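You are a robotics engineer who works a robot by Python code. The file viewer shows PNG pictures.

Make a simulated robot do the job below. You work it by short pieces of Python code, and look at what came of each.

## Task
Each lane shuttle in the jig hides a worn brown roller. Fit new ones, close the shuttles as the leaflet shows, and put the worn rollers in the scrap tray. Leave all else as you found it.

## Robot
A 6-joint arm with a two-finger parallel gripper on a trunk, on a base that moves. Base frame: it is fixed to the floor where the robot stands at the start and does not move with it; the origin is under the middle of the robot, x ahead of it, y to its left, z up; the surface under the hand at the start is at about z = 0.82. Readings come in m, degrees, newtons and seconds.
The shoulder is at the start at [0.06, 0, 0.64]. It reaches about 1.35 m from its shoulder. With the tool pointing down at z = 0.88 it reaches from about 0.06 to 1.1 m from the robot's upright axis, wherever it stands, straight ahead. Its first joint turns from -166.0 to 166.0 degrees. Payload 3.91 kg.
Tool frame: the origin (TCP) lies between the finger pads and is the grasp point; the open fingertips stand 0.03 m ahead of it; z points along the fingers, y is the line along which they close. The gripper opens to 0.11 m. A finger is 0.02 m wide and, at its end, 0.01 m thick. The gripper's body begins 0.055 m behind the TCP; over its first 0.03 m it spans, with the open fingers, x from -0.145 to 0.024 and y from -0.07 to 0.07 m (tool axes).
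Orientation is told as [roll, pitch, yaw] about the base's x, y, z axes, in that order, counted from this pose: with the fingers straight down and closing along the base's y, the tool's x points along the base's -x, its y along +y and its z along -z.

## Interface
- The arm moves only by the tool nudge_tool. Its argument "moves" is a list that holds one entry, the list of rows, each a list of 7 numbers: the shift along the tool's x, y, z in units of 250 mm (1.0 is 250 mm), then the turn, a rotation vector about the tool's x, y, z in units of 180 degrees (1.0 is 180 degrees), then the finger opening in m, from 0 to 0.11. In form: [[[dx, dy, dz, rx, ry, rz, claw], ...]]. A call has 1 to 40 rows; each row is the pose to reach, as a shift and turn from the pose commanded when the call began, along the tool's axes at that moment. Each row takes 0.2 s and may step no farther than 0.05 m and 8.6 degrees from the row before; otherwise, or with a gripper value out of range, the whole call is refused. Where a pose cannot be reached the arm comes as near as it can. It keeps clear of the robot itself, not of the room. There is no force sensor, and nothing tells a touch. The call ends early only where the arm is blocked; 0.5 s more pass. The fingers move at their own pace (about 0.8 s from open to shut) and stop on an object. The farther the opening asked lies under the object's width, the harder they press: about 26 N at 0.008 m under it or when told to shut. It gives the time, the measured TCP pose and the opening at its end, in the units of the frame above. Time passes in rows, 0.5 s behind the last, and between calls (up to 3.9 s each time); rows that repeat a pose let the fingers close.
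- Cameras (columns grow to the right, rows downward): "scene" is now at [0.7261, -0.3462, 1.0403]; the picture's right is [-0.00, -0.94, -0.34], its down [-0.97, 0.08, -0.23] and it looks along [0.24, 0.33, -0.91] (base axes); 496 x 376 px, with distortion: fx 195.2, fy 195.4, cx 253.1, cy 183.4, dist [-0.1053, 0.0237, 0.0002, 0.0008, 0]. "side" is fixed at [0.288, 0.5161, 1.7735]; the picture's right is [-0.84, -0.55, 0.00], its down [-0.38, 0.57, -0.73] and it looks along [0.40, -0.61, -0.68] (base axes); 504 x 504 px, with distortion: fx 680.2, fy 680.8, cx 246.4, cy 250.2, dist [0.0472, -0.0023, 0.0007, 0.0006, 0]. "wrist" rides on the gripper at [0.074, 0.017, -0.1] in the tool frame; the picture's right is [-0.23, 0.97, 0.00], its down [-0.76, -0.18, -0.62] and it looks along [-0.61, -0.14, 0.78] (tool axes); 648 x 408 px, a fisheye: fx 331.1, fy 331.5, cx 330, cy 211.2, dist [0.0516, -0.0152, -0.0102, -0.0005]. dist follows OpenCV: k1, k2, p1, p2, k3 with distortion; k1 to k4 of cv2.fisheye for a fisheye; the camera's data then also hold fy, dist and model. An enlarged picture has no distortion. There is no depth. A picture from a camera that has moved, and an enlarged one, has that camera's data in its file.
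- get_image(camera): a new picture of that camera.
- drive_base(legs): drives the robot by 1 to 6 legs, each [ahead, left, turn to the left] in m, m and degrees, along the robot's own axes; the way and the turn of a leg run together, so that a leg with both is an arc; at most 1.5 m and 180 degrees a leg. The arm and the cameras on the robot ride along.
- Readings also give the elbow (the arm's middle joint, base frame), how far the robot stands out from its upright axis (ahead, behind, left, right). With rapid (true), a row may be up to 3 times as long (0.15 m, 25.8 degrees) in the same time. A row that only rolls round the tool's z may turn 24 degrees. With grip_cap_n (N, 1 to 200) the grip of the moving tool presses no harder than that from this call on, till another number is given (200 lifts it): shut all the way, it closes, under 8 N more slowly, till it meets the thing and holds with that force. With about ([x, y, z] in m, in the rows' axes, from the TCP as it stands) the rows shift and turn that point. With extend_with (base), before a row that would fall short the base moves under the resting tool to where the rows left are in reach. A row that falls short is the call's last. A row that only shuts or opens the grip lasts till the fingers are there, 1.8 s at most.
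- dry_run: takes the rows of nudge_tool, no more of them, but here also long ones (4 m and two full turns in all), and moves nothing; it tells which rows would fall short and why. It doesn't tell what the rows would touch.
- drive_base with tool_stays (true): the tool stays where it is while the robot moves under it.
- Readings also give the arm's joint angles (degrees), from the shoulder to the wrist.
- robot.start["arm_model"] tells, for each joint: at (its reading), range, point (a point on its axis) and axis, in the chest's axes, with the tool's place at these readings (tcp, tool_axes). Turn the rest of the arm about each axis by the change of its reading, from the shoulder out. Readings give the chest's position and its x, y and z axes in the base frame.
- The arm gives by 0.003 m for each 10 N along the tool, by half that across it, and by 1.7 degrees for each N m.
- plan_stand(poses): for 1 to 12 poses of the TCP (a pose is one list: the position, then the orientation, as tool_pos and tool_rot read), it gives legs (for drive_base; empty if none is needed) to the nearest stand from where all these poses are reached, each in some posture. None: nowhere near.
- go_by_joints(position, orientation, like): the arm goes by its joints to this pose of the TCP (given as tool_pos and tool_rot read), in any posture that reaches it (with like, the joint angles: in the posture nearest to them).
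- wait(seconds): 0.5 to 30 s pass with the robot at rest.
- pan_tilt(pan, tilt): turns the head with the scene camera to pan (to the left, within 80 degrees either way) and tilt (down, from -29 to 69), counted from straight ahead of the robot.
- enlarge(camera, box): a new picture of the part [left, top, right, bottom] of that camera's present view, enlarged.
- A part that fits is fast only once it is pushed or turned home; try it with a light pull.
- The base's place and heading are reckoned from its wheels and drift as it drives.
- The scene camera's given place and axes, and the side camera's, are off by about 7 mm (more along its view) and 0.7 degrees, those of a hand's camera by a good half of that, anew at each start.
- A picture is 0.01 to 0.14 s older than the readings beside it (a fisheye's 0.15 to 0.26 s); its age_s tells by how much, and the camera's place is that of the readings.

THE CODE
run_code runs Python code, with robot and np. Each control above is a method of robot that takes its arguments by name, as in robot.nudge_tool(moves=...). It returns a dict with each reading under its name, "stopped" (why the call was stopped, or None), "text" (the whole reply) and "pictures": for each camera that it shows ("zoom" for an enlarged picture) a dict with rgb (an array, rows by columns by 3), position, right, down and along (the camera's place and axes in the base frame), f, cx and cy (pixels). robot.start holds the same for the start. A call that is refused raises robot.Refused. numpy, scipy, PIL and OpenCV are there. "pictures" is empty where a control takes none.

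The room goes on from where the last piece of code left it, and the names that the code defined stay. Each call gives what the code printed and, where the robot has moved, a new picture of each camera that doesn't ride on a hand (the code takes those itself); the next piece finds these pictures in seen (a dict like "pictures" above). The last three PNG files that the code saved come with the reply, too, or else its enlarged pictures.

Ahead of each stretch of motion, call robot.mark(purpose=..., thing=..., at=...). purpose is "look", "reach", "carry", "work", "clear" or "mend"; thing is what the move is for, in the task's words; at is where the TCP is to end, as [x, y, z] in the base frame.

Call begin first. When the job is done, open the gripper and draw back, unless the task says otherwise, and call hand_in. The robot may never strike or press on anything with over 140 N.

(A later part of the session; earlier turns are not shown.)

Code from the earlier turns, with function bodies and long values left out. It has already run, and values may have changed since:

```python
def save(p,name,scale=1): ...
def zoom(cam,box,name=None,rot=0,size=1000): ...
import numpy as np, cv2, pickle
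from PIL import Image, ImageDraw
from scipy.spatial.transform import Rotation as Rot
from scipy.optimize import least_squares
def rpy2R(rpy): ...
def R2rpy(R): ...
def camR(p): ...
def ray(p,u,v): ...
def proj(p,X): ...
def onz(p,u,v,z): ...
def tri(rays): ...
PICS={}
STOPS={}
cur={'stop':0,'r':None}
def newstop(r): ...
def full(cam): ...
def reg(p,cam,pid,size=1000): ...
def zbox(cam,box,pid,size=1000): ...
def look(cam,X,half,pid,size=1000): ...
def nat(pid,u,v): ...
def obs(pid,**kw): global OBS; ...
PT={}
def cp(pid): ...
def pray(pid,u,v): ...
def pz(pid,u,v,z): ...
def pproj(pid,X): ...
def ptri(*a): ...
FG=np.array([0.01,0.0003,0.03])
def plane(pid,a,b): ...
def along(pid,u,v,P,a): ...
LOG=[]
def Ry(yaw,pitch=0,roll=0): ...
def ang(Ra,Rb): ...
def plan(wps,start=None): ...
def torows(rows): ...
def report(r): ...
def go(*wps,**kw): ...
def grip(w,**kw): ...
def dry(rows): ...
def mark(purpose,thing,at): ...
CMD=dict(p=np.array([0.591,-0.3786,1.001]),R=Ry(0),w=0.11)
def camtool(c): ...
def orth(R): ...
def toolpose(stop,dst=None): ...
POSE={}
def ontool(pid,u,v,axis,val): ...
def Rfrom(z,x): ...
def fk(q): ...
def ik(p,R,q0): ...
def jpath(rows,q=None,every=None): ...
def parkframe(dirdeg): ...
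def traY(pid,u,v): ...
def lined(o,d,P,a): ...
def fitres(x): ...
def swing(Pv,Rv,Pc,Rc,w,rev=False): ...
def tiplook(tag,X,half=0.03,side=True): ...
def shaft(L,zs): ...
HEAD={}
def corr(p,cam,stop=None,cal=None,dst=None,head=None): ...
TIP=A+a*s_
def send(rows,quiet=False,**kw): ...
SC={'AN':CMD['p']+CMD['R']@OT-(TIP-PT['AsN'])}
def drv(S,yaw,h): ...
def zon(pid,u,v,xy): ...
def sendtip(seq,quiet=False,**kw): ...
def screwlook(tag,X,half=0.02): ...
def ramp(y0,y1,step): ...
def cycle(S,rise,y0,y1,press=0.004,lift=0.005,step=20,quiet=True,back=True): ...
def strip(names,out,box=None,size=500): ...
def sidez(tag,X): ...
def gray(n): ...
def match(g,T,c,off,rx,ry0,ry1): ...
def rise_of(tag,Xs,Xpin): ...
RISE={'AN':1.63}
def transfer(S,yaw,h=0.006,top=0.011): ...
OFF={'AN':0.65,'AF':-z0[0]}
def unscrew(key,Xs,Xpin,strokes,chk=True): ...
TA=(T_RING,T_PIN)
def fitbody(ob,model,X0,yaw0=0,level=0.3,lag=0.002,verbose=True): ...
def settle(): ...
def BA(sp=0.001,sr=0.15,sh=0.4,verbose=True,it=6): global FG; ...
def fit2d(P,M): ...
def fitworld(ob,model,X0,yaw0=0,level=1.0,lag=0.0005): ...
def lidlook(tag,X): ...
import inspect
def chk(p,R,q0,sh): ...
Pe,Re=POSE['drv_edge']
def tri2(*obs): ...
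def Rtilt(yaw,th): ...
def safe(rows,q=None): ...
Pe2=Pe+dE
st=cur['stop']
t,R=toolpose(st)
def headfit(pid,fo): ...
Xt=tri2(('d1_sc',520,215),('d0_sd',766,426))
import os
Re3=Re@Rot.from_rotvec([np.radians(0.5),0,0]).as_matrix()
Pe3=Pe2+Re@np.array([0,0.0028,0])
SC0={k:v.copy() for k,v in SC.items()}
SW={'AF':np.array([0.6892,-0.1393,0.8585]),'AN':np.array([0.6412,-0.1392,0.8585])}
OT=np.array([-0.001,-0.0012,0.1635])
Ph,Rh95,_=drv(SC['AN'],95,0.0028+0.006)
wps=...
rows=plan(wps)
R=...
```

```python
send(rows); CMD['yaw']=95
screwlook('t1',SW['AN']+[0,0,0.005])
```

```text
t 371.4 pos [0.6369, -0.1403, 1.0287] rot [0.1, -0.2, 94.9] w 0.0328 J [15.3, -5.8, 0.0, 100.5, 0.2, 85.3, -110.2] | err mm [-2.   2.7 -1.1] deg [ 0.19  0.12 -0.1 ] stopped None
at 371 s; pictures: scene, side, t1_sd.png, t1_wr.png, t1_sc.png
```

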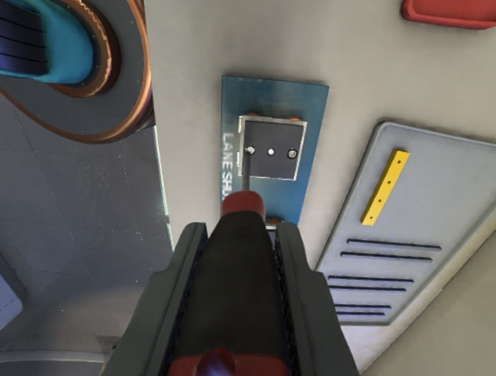

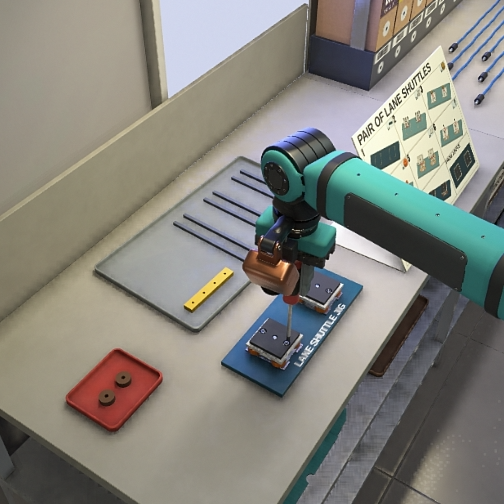

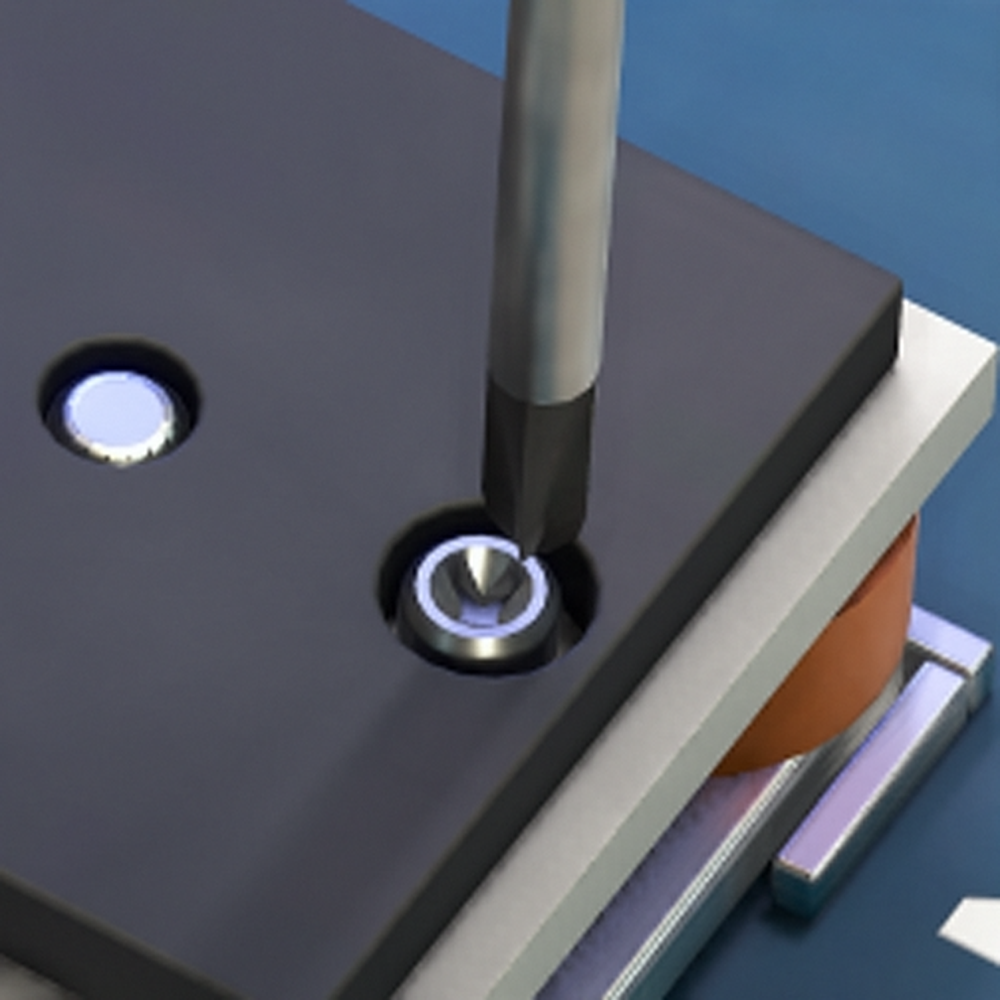

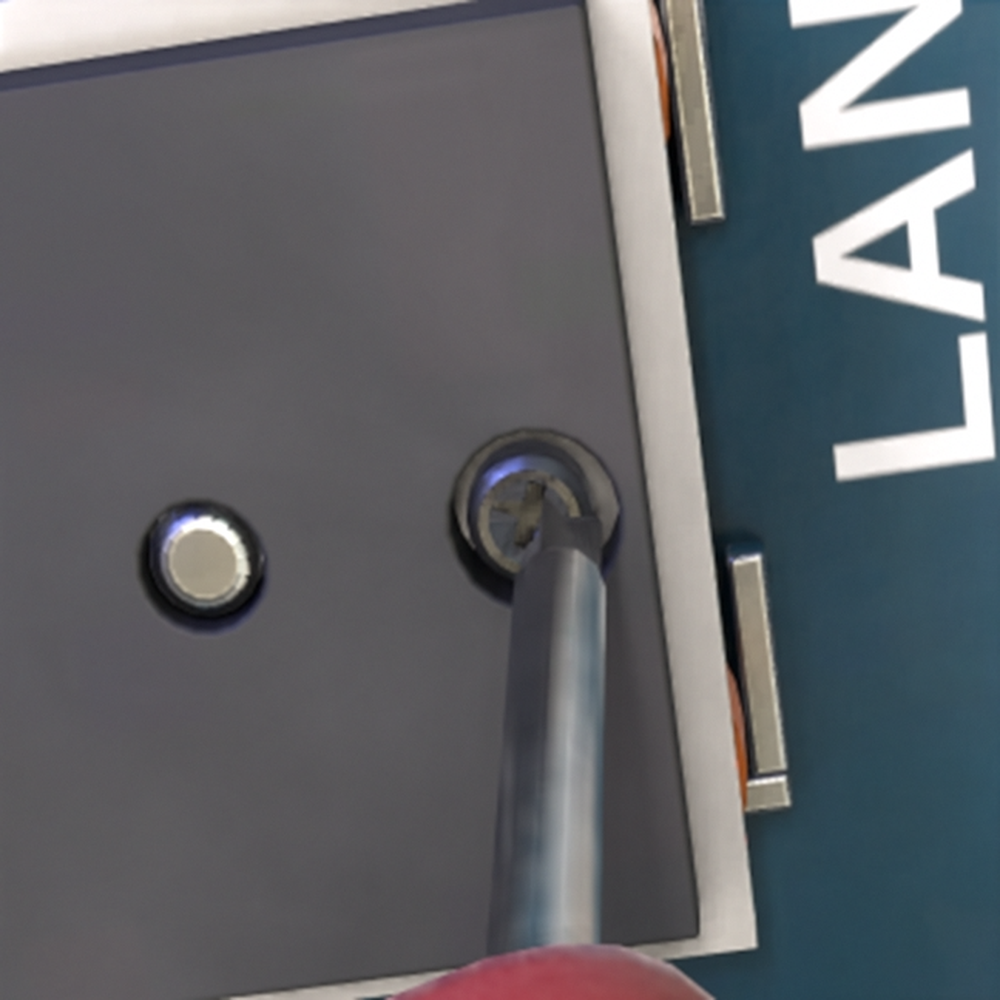

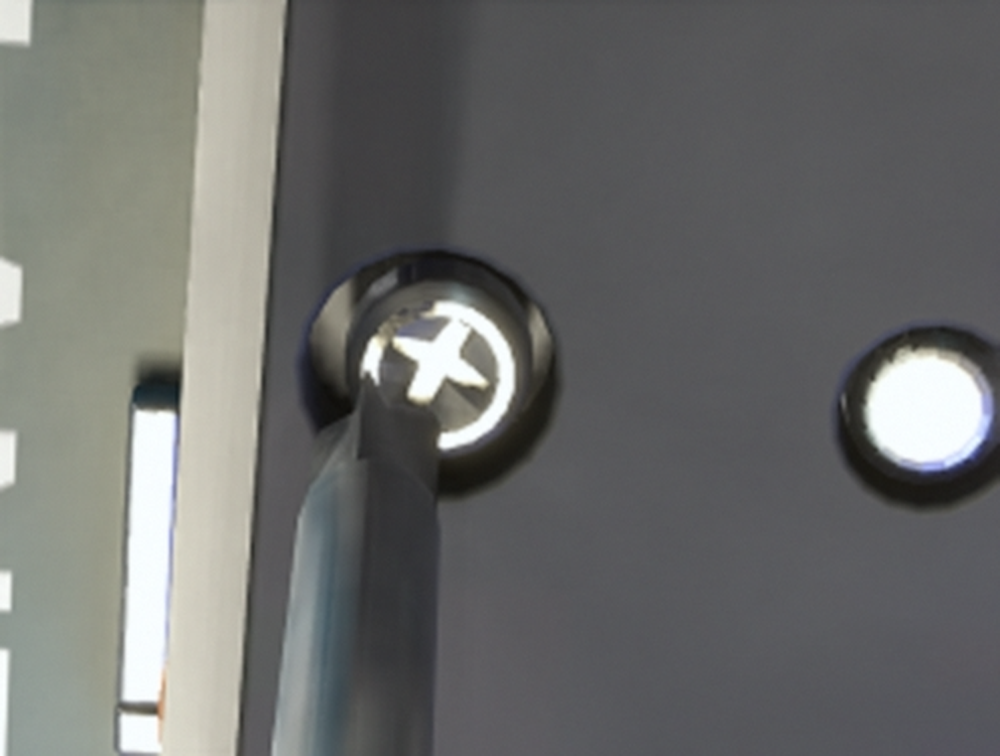

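```python
def relfix(tag,Xref,uvref):
    """2D shift per picture so that a reference point projects right"""
    return {c:np.array(uvref[c])-pproj(f'{tag}_{c}',Xref) for c in uvref}
def reltri(tag,sh,uv):
    X=tri2(*[(f'{tag}_{c}',*(np.array(uv[c])-sh[c])) for c in uv])
    print('   res',{c:np.round(pproj(f'{tag}_{c}',X)+sh[c]-uv[c],1) for c in uv}); return X
Xp=np.array([0.6651,-0.1392,0.8603])
sh=relfix('t1',Xp,{'sd':(120,412),'wr':(205,563),'sc':(928,408)}); print(sh)
Xs=reltri('t1',sh,{'sd':(483,587),'wr':(530,523),'sc':(438,377)}); print('screw',Xs)
sh=relfix('t1',Xs,{'sd':(483,587),'wr':(530,523),'sc':(438,377)}); print(sh)
Xb=reltri('t1',sh,{'sd':(544,366),'wr':(558.5,592),'sc':(368,523)}); print('band',Xb,np.round((Xb-Xs)*1000,2))
print('tip z',zon('t1_sd',*(np.array((531,562))-sh['sd']),Xb[:2]))
# hand cameras alone, tool frame
st=cur['stop']; t,R=toolpose(st)
look('scene',t+R@np.array([0,0,0.08]),0.05,'t1_f')
print('band in tool',np.round(R.T@(tri2(('t1_wr',558.5,592),('t1_sc',368,523))-t)*1000,2))
for z in (0.150,0.152,0.154):
    o,d=pray('t1_wr',558.5,592); o=R.T@(o-t); d=R.T@d; print('wrist',np.round((o+d*(z-o[2])/d[2])*1000,2))
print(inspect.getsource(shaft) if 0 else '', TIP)
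```

```text
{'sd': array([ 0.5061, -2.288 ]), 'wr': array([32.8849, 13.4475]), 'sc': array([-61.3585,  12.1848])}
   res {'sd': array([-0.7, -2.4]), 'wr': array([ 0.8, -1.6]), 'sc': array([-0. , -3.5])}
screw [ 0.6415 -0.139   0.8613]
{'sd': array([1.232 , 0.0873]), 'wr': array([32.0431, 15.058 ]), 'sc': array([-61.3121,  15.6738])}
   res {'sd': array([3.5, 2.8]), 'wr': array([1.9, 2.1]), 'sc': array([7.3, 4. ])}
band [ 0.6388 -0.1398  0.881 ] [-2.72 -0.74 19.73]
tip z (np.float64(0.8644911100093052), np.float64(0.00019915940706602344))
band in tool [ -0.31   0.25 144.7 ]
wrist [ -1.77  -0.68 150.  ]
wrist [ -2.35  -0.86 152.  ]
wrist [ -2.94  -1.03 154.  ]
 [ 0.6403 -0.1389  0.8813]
at 371 s; pictures: t1_f.png
```

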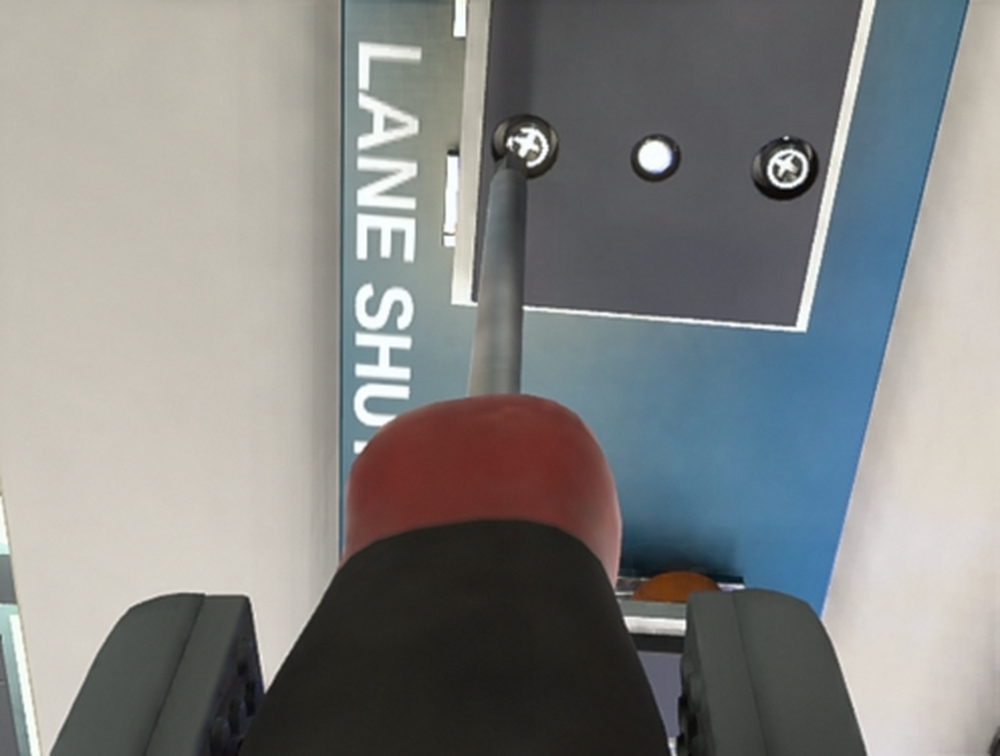

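```python
ks=[(k,v['stop']) for k,v in PICS.items() if v['cam']=='wrist' and 10<v['stop']<=50]; print(ks)
headfit('t1_f',{(-1,1):(248,597),(-1,-1):(690,591)})
o,d=pray('t1_sc',368,523); o=R.T@(o-t); d=R.T@d; print('scene',[np.round((o+d*(z-o[2])/d[2])*1000,2) for z in (0.146,0.148,0.15)])
def toolview(pid,out,X=np.array([0,0,0.15]),half=0.012):
    """resample a wrist picture onto the plane z=X[2] of the tool frame"""
    P=PICS[pid]; t,R=toolpose(P['stop']); im=np.array(Image.open(pid+'.png').convert('RGB'))
    c=np.array([[-1,-1],[-1,1],[1,1],[1,-1]])*half
    src=np.float32([pproj(pid,t+R@(X+[a,b,0])) for a,b in c]); dst=np.float32([[0,0],[500,0],[500,500],[0,500]])
    w=cv2.warpPerspective(im,cv2.getPerspectiveTransform(src,dst),(500,500))
    cv2.line(w,(250,0),(250,500),(255,0,0),1); cv2.line(w,(0,250),(500,250),(255,0,0),1); return w
old=[k for k,s in ks if os.path.exists(k+'.png')][-2:]
Image.fromarray(np.hstack([toolview(k,None) for k in old+['t1_wr']])).save('cmp.png'); print(old)
```

```text
[('p_wr', 14), ('p_wr2', 15), ('c_wr', 16), ('e2_wr', 19), ('e3_wr', 20), ('e4_wr', 21), ('e5_wr', 22), ('e6_wr', 23), ('g1_wr', 44)]
head [0.5053 0.3312] [ 0.4524 -1.2006 -0.4751  1.1723  1.0106  0.6624]
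scene [array([ -2.63,  -0.98, 146.  ]), array([ -1.94,  -0.93, 148.  ]), array([ -1.24,  -0.89, 150.  ])]
['e6_wr', 'g1_wr']
at 371 s; pictures: cmp.png
```

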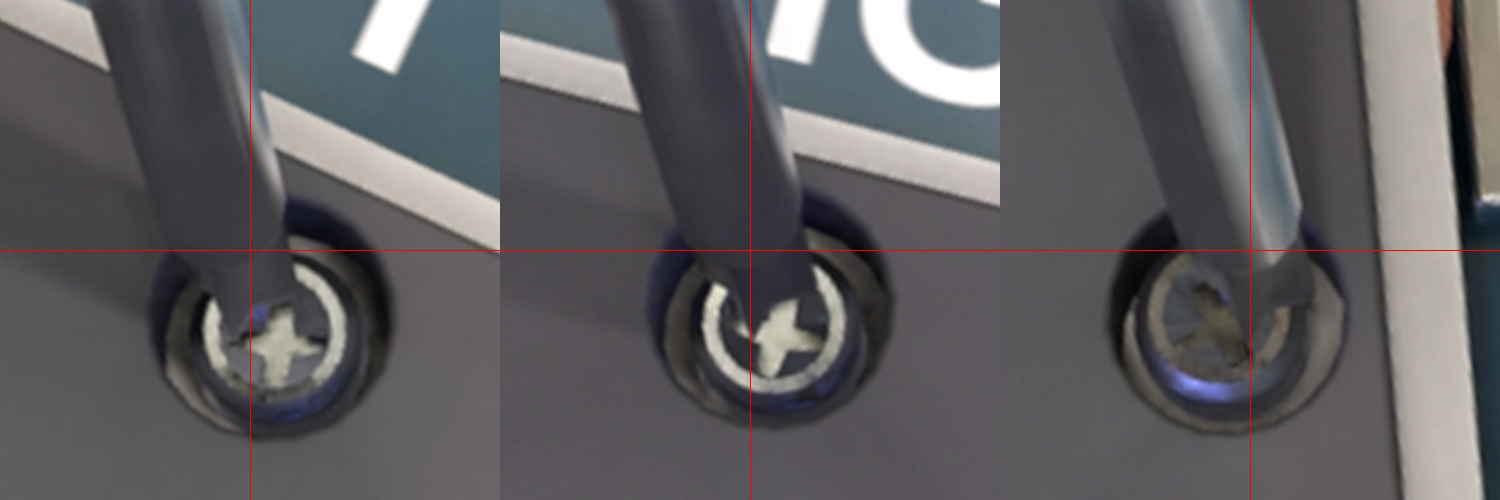

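```python
for k in ['e2_sd','e3_sd','e4_sd','e5_sd','e6_sd','g1_sd']:
    if k in PICS:
        s=PICS[k]['stop']; L=[l for l in LOG if l[0]==s][-1][1]; tip=L['p']+L['R']@np.array([-0.0016,-0.0012,0.1635]); print(k,s,tip,L.get('yaw'),STOPS[s]['tool_pos'],pproj(k,PT['AsN']),pproj(k,PT['AsN']+[0,0,0.01]))
strip(['e2_sd','e4_sd','e6_sd'],'cmp2',size=660)
print(pproj('t1_sd',PT['AsN']),pproj('t1_sd',PT['AsN']+[0,0,0.01]))
```

```text
e2_sd 19 [ 0.6428 -0.1384  0.8527] None [0.6439, -0.1399, 1.0181] [497.5926 567.5495] [505.0324 451.7318]
e3_sd 20 [ 0.6428 -0.1384  0.8527] -129 [0.6445, -0.1379, 1.0201] [497.5926 567.5495] [505.0324 451.7318]
e4_sd 21 [ 0.6428 -0.1384  0.8527] -44 [0.6407, -0.1364, 1.0182] [497.5926 567.5495] [505.0324 451.7318]
e5_sd 22 [ 0.6428 -0.1384  0.8527] 155.0 [0.6432, -0.1384, 1.018] [497.5926 567.5495] [505.0324 451.7318]
e6_sd 23 [ 0.6428 -0.1384  0.8617] 155 [0.6424, -0.1395, 1.0267] [497.5926 567.5495] [505.0324 451.7318]
g1_sd 44 [ 0.642  -0.2889  0.8615] -195.0 [0.6433, -0.2893, 1.0265] [-822.6455 2210.6051] [-815.2057 2094.7874]
[482.3149 628.4622] [489.7546 512.6445]
at 371 s; pictures: cmp2.png
```

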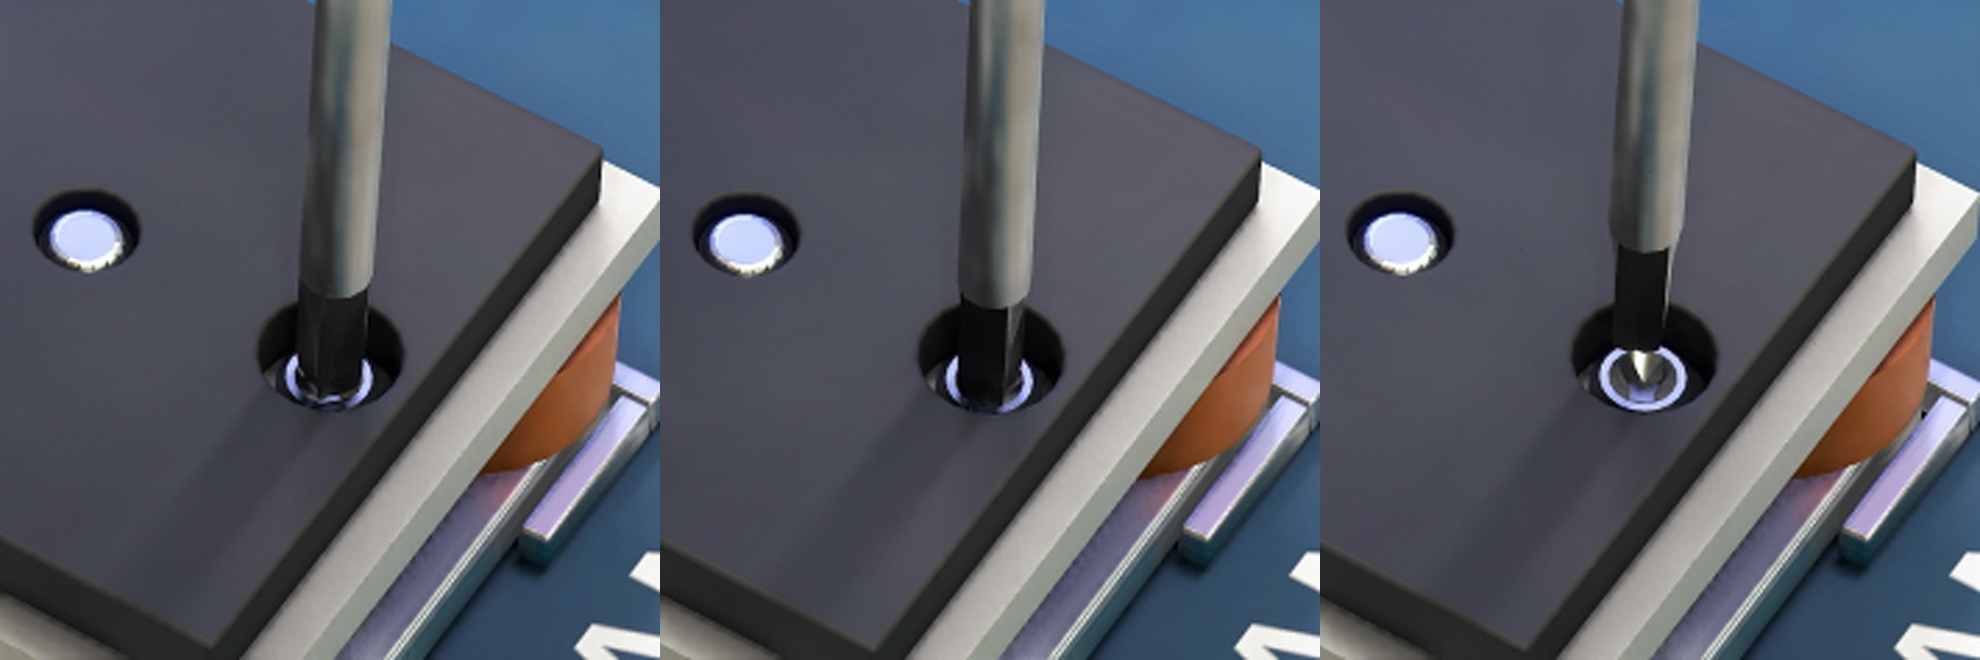

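```python
OT=np.array([-0.0015,-0.0008,0.1635]); tipc=CMD['p']+CMD['R']@OT
SC['AN']=np.array([tipc[0]+0.0027,tipc[1]+0.0007,0.8581]); print(SC['AN'],SC['AN']-Xs)
T_RING,T_PIN=TA
sidez('s0',PT['AsN']); print(rise_of('s0',PT['AsN'],PT['Apin']))
mark('work','near screw of the left shuttle',drv(SC['AN'],-180,-0.002)[0])
def stroke(S,rise,y0,y1,press=0.005,lift=0.005,step=20,back=True,pre=[]):
    tip=CMD['p']+CMD['R']@OT; seq=list(pre)
    if abs(CMD['yaw']-y0)>1: seq+=[(tip,y) for y in ramp(CMD['yaw'],y0,23.5)]
    lo=S+[0,0,rise-press]; drop=np.array([0,0,0.0007*(y0-y1)/360])
    seq+=[(S+[0,0,rise+0.001],y0),(lo+[0,0,0.0015],y0),(lo,y0)]
    seq+=[(lo-drop*(y0-y)/(y0-y1),y) for y in ramp(y0,y1,step)]
    if back: seq+=[(S+[0,0,rise+0.001],y1),(S+[0,0,rise+lift],y1)]
    return sendtip(seq,quiet=False)
stroke(SC['AN'],0.0028,95,-180,pre=[(SC['AN']+[0,0,0.0028+0.004],95)])
screwlook('t2',PT['AsN']); print(rise_of('t2_sd',PT['AsN'],PT['Apin']))
```

```text
[ 0.6423 -0.1407  0.8581] [ 0.0007 -0.0017 -0.0032]
(np.float64(2.5038569932302597), 0.9696236252784729, 0.9991140365600586, array([496., 529.]), array([135., 342.]))
t 376.3 pos [0.6415, -0.1386, 1.0282] rot [-0.1, 0.2, -179.9] w 0.0328 J [14.8, -5.5, 0.0, 100.2, 0.1, 84.9, 165.1] | err mm [-2.3  2.9 -1.2] deg [ 0.1 -0.2  0.1] stopped None
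(np.float64(1.8987613139143071), 0.9338338971138, 0.9986656308174133, array([494., 540.]), array([133., 346.]))
at 376 s; pictures: scene, side, t2_sd.png, t2_wr.png, t2_sc.png
```

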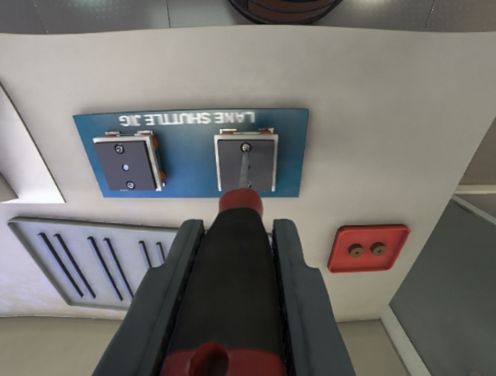

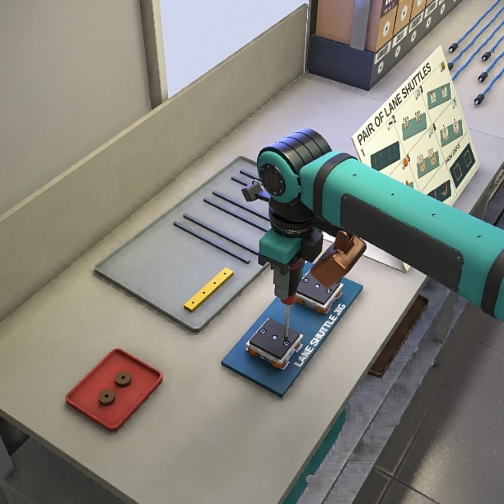

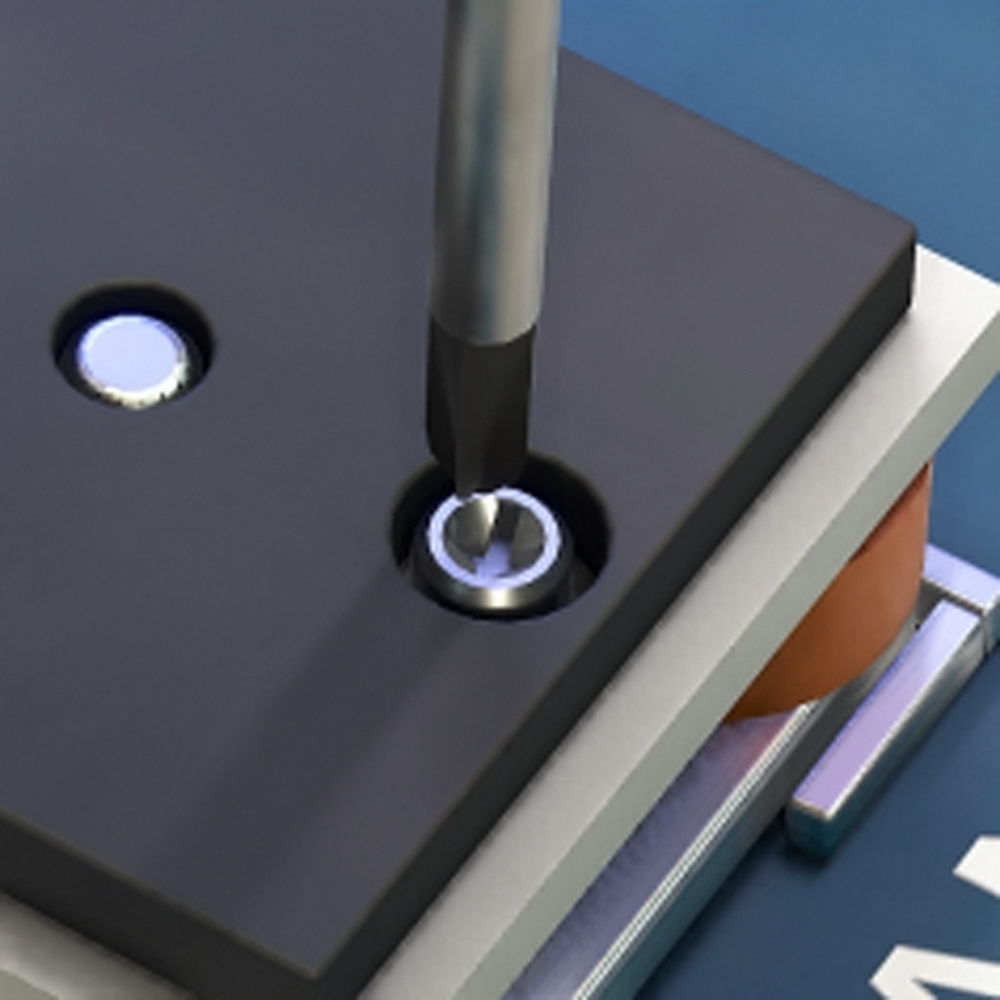

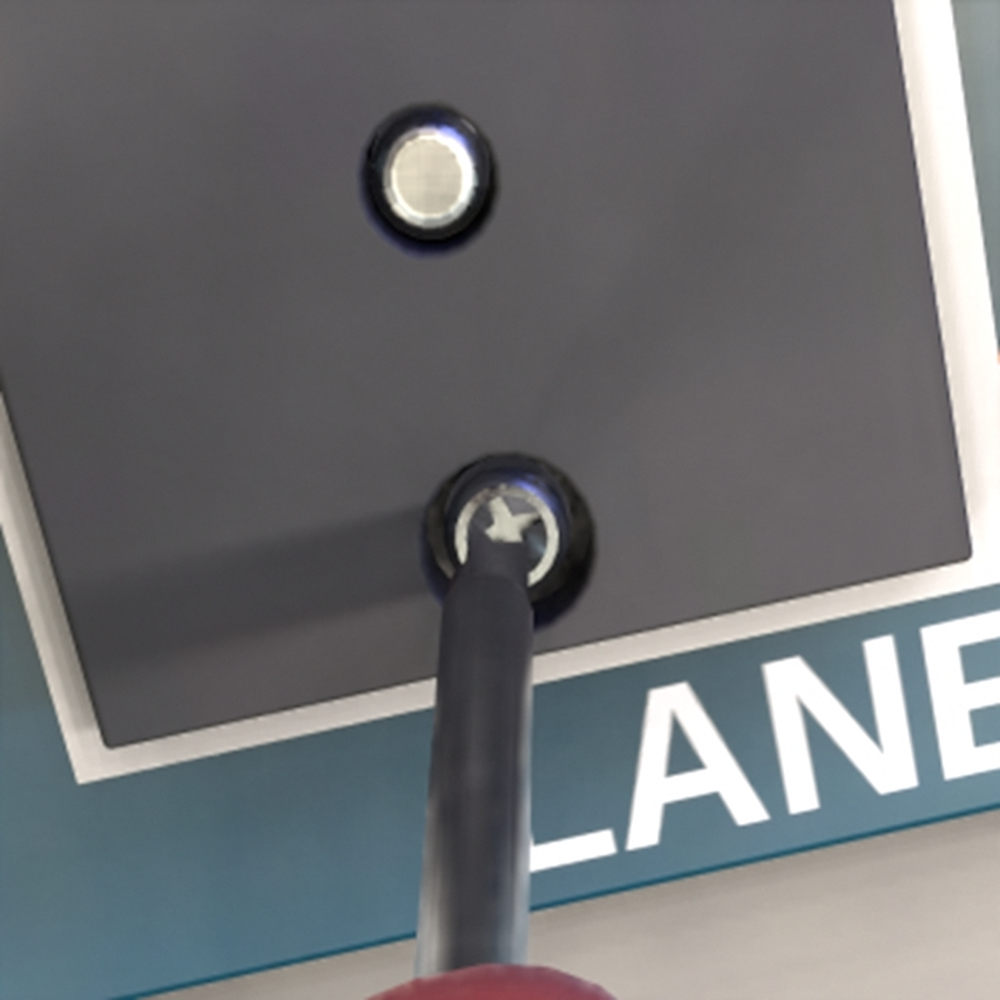

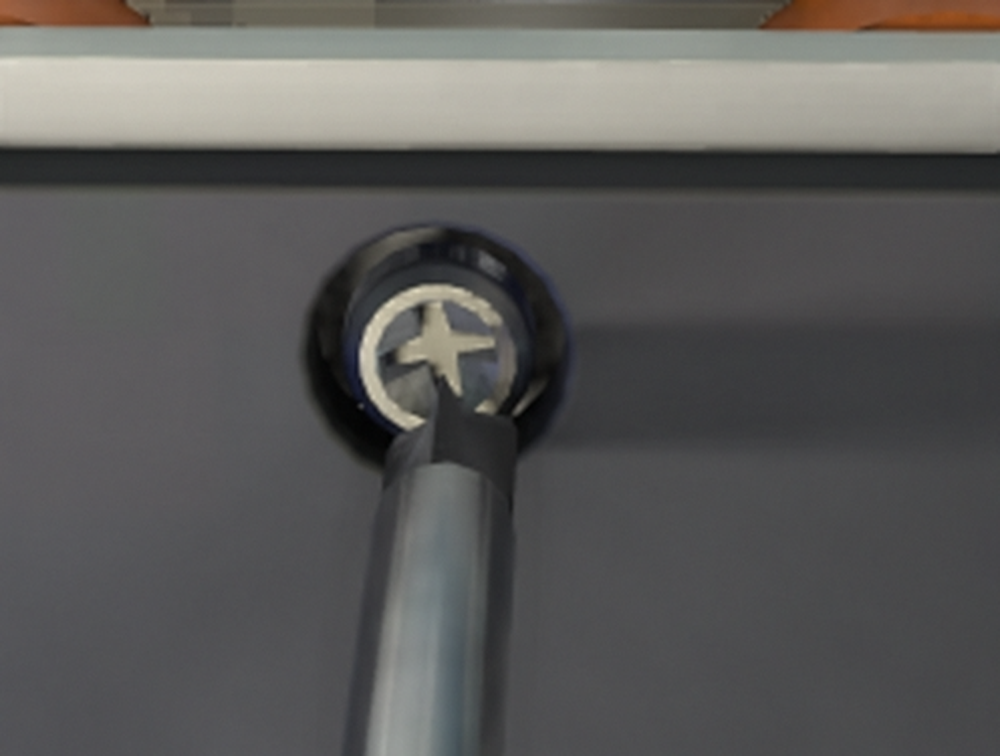

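```python
SC['AN']=SC['AN']+[-0.0005,-0.0003,0]
RAW={'AN':1.9}; RISE['AN']=2.25
def tighten(key,Xs,Xpin,strokes,chk=True,press=0.005):
    names=[]
    for i,(y0,y1) in enumerate(strokes):
        stroke(SC[key],max(RISE[key],0)/1000,y0,y1,press=press); tag=f'q{i}'; sidez(tag,Xs); look('scene',Xs,0.02,tag+'s'); names.append(tag)
        z,v,v2,c,pc=rise_of(tag,Xs,Xpin); d=z-RAW[key]; print(key,'raw',round(z,2),'d',round(d,2),'match',round(v,2),round(v2,2),c,pc,c-pc)
        if v>0.8: RAW[key]=z; RISE[key]+=d
        if chk and (v<0.8 or d>-0.2 or d<-1.0): break
    strip(names[-4:],'k',(350,280,650,660),size=400); strip([n+'s' for n in names[-4:]],'ks',(250,150,650,550),size=400); return names
tighten('AN',PT['AsN'],PT['Apin'],[(100,-180)]*3); print(RISE)
```

```text
t 383.7 pos [0.6421, -0.1368, 1.0278] rot [-0.1, -0.1, -179.9] w 0.0328 J [14.8, -5.5, 0.0, 100.2, 0.1, 85.2, 165.1] | err mm [-1.2  5.  -1. ] deg [0.1 0.1 0.1] stopped None
AN raw 1.2 d -0.7 match 0.94 1.0 [492. 551.] [132. 349.] [360. 202.]
t 391.1 pos [0.6387, -0.1389, 1.0275] rot [-0.2, 0.2, 179.8] w 0.0328 J [15.0, -5.7, 0.0, 100.4, 0.2, 84.9, 165.3] | err mm [-4.6  2.9 -0.7] deg [ 0.2 -0.2 -0.2] stopped None
AN raw 0.59 d -0.61 match 0.95 1.0 [491. 560.] [132. 351.] [359. 209.]
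t 398.5 pos [0.6398, -0.1384, 1.0278] rot [0.0, 0.2, 179.8] w 0.0328 J [15.0, -5.6, 0.0, 100.4, 0.1, 84.9, 165.2] | err mm [-3.5  3.4  0.3] deg [-0.  -0.2 -0.2] stopped None
AN raw 0.07 d -0.52 match 0.9 1.0 [491. 565.] [132. 350.] [359. 215.]
{'AN': np.float64(0.4223687187998255), 'AF': np.float64(2.6001616937371277), 'BF': np.float64(2.796450943505985), 'BN': np.float64(2.4757305669005896)}
at 399 s; pictures: scene, side, q2s.png, k.png, ks.png
```

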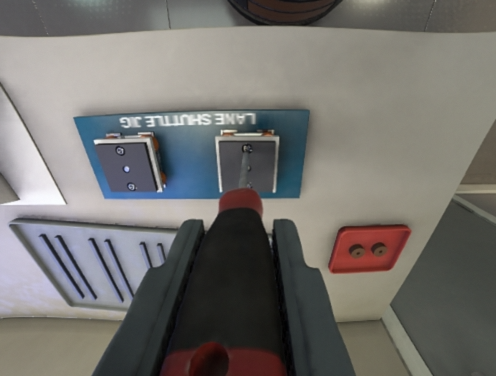

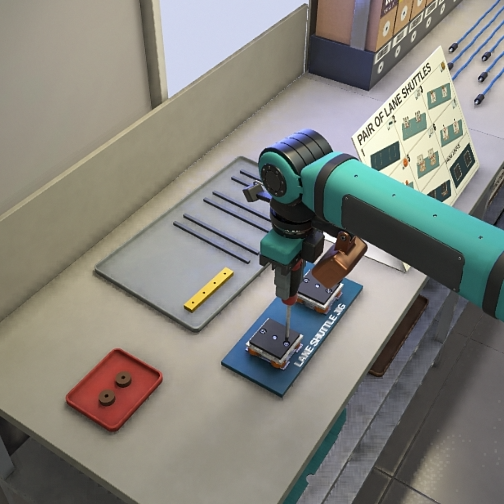

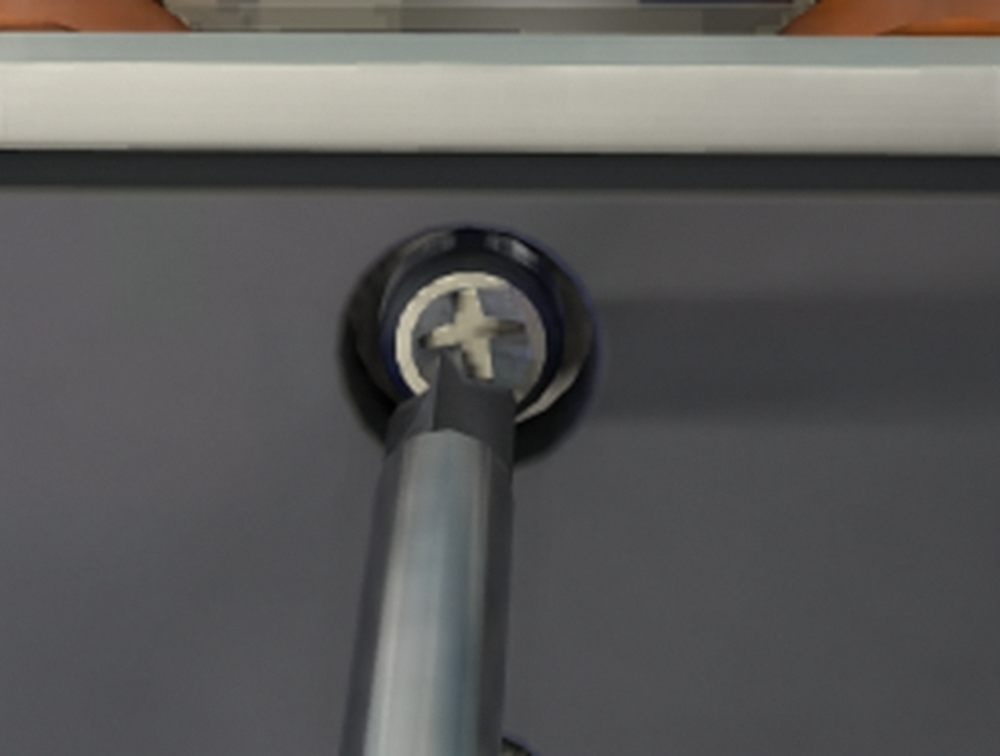

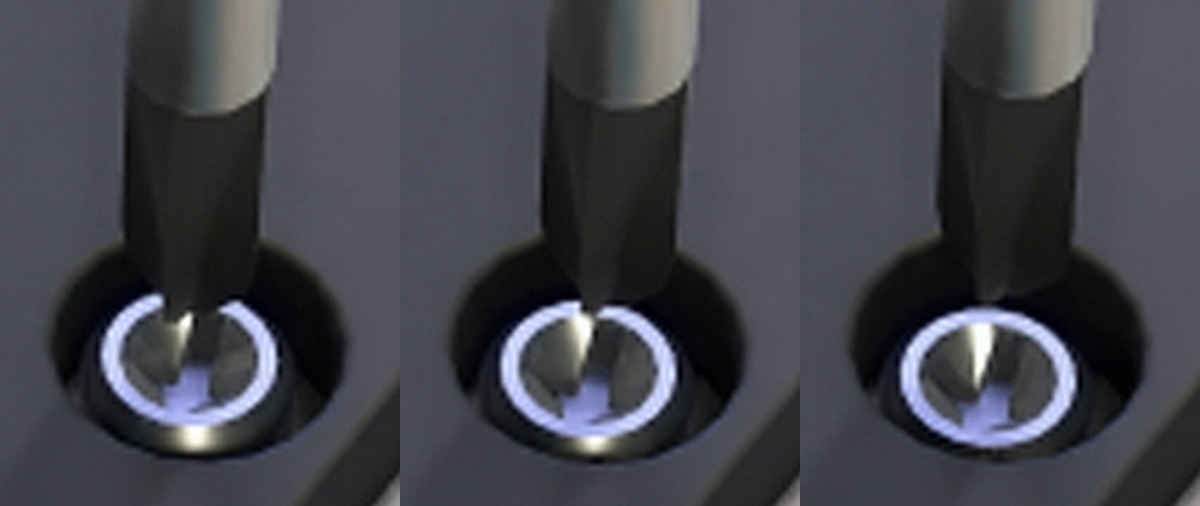

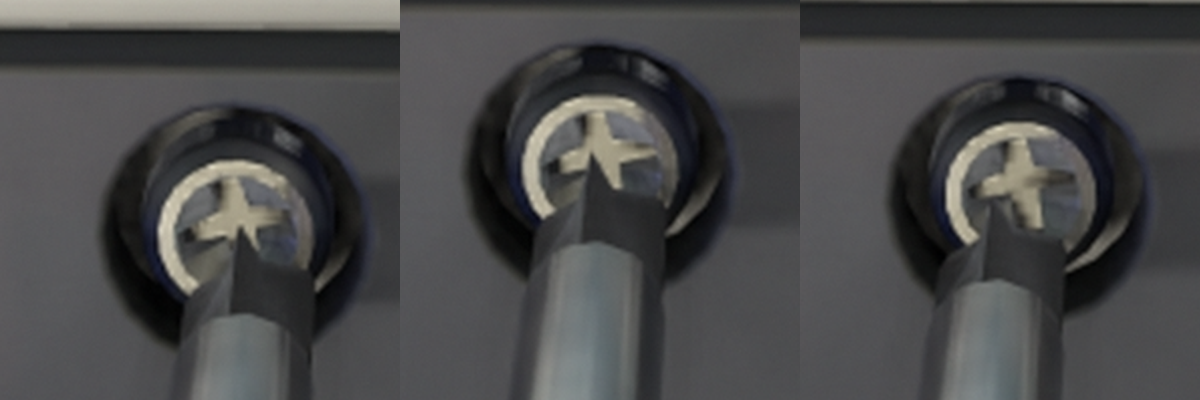

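```python
RISE['AN']=0.7
tighten('AN',PT['AsN'],PT['Apin'],[(100,-180)]); print(RISE)
```

```text
t 406.0 pos [0.6415, -0.1389, 1.027] rot [-0.2, 0.0, -180.1] w 0.0328 J [15.0, -5.4, 0.0, 100.4, 0.2, 85.0, 165.0] | err mm [-1.8  2.9 -0.3] deg [ 0.2 -0.  -0.1] stopped None
AN raw -0.54 d -0.61 match 0.89 1.0 [490. 571.] [132. 349.] [358. 222.]
{'AN': np.float64(0.08935154210073537), 'AF': np.float64(2.6001616937371277), 'BF': np.float64(2.796450943505985), 'BN': np.float64(2.4757305669005896)}
at 406 s; pictures: scene, side, q0s.png, k.png, ks.png
```

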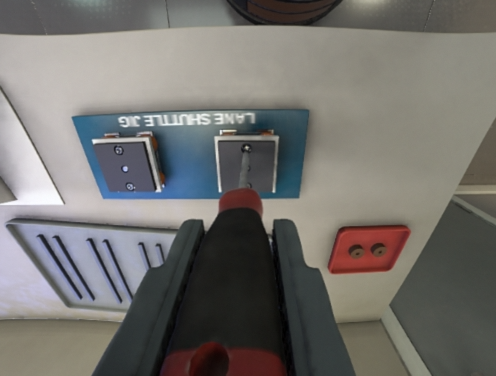

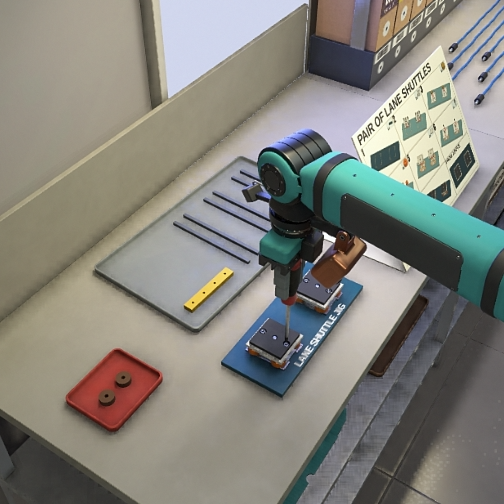

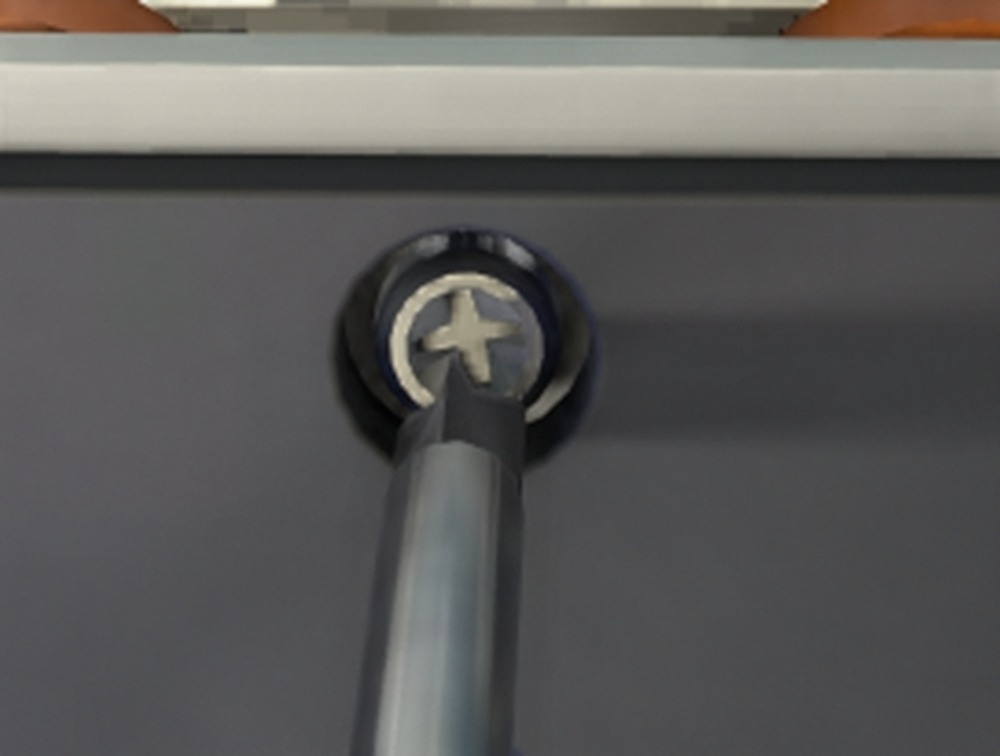

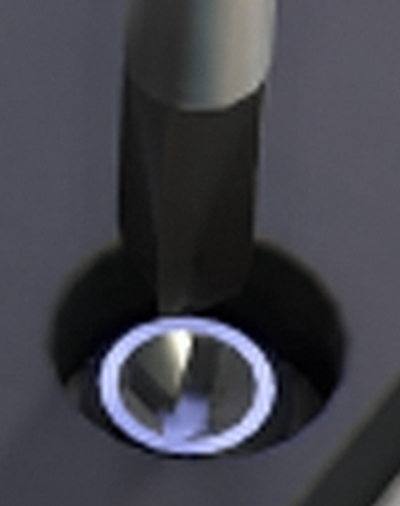

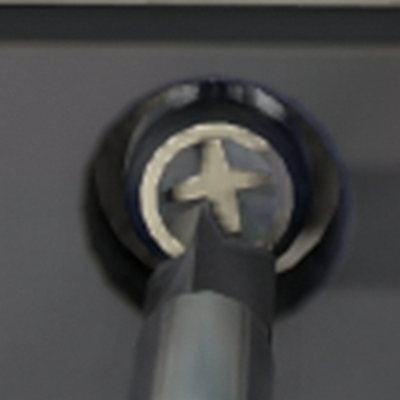

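```python
stroke(SC['AN'],0.0001,10,-120,step=12,back=False)
screwlook('t3',PT['AsN']); print(cur['r']['text'])
```

```text
t 412.2 pos [0.6417, -0.1366, 1.0188] rot [-0.3, -0.3, -120.0] w 0.0328 J [14.6, -5.3, 0.0, 101.1, -0.2, 84.4, 105.4] | err mm [-1.5  3.5  2.4] deg [-0.11  0.41 -0.  ] stopped None
clock: 412.2
tool_pos: [0.6417, -0.1366, 1.0188]
tool_rot: [-0.3, -0.3, -120.0]
width: 0.0328
joint angles: [14.6, -5.3, 0.0, 101.1, -0.2, 84.4, 105.4]
elbow: [0.1142, 0.0018, 1.2317]
joints allow a turn about the tool's z of: [60.0, -270.0]
robot x, y, heading: [0.0575, 0.0017, 0.0]
stands out: [0.662, 0.305, 0.305, 0.305]
chest position: [0.1185, -0.0005, 0.6389]
chest axes: [[1.0, -0.0001, -0.0022], [0.0001, 1.0, 0.0004], [0.0022, -0.0004, 1.0]]
head pan, tilt: [0.0, 27.9]
at 412 s; pictures: scene, side, t3_sd.png, t3_wr.png, t3_sc.png
```

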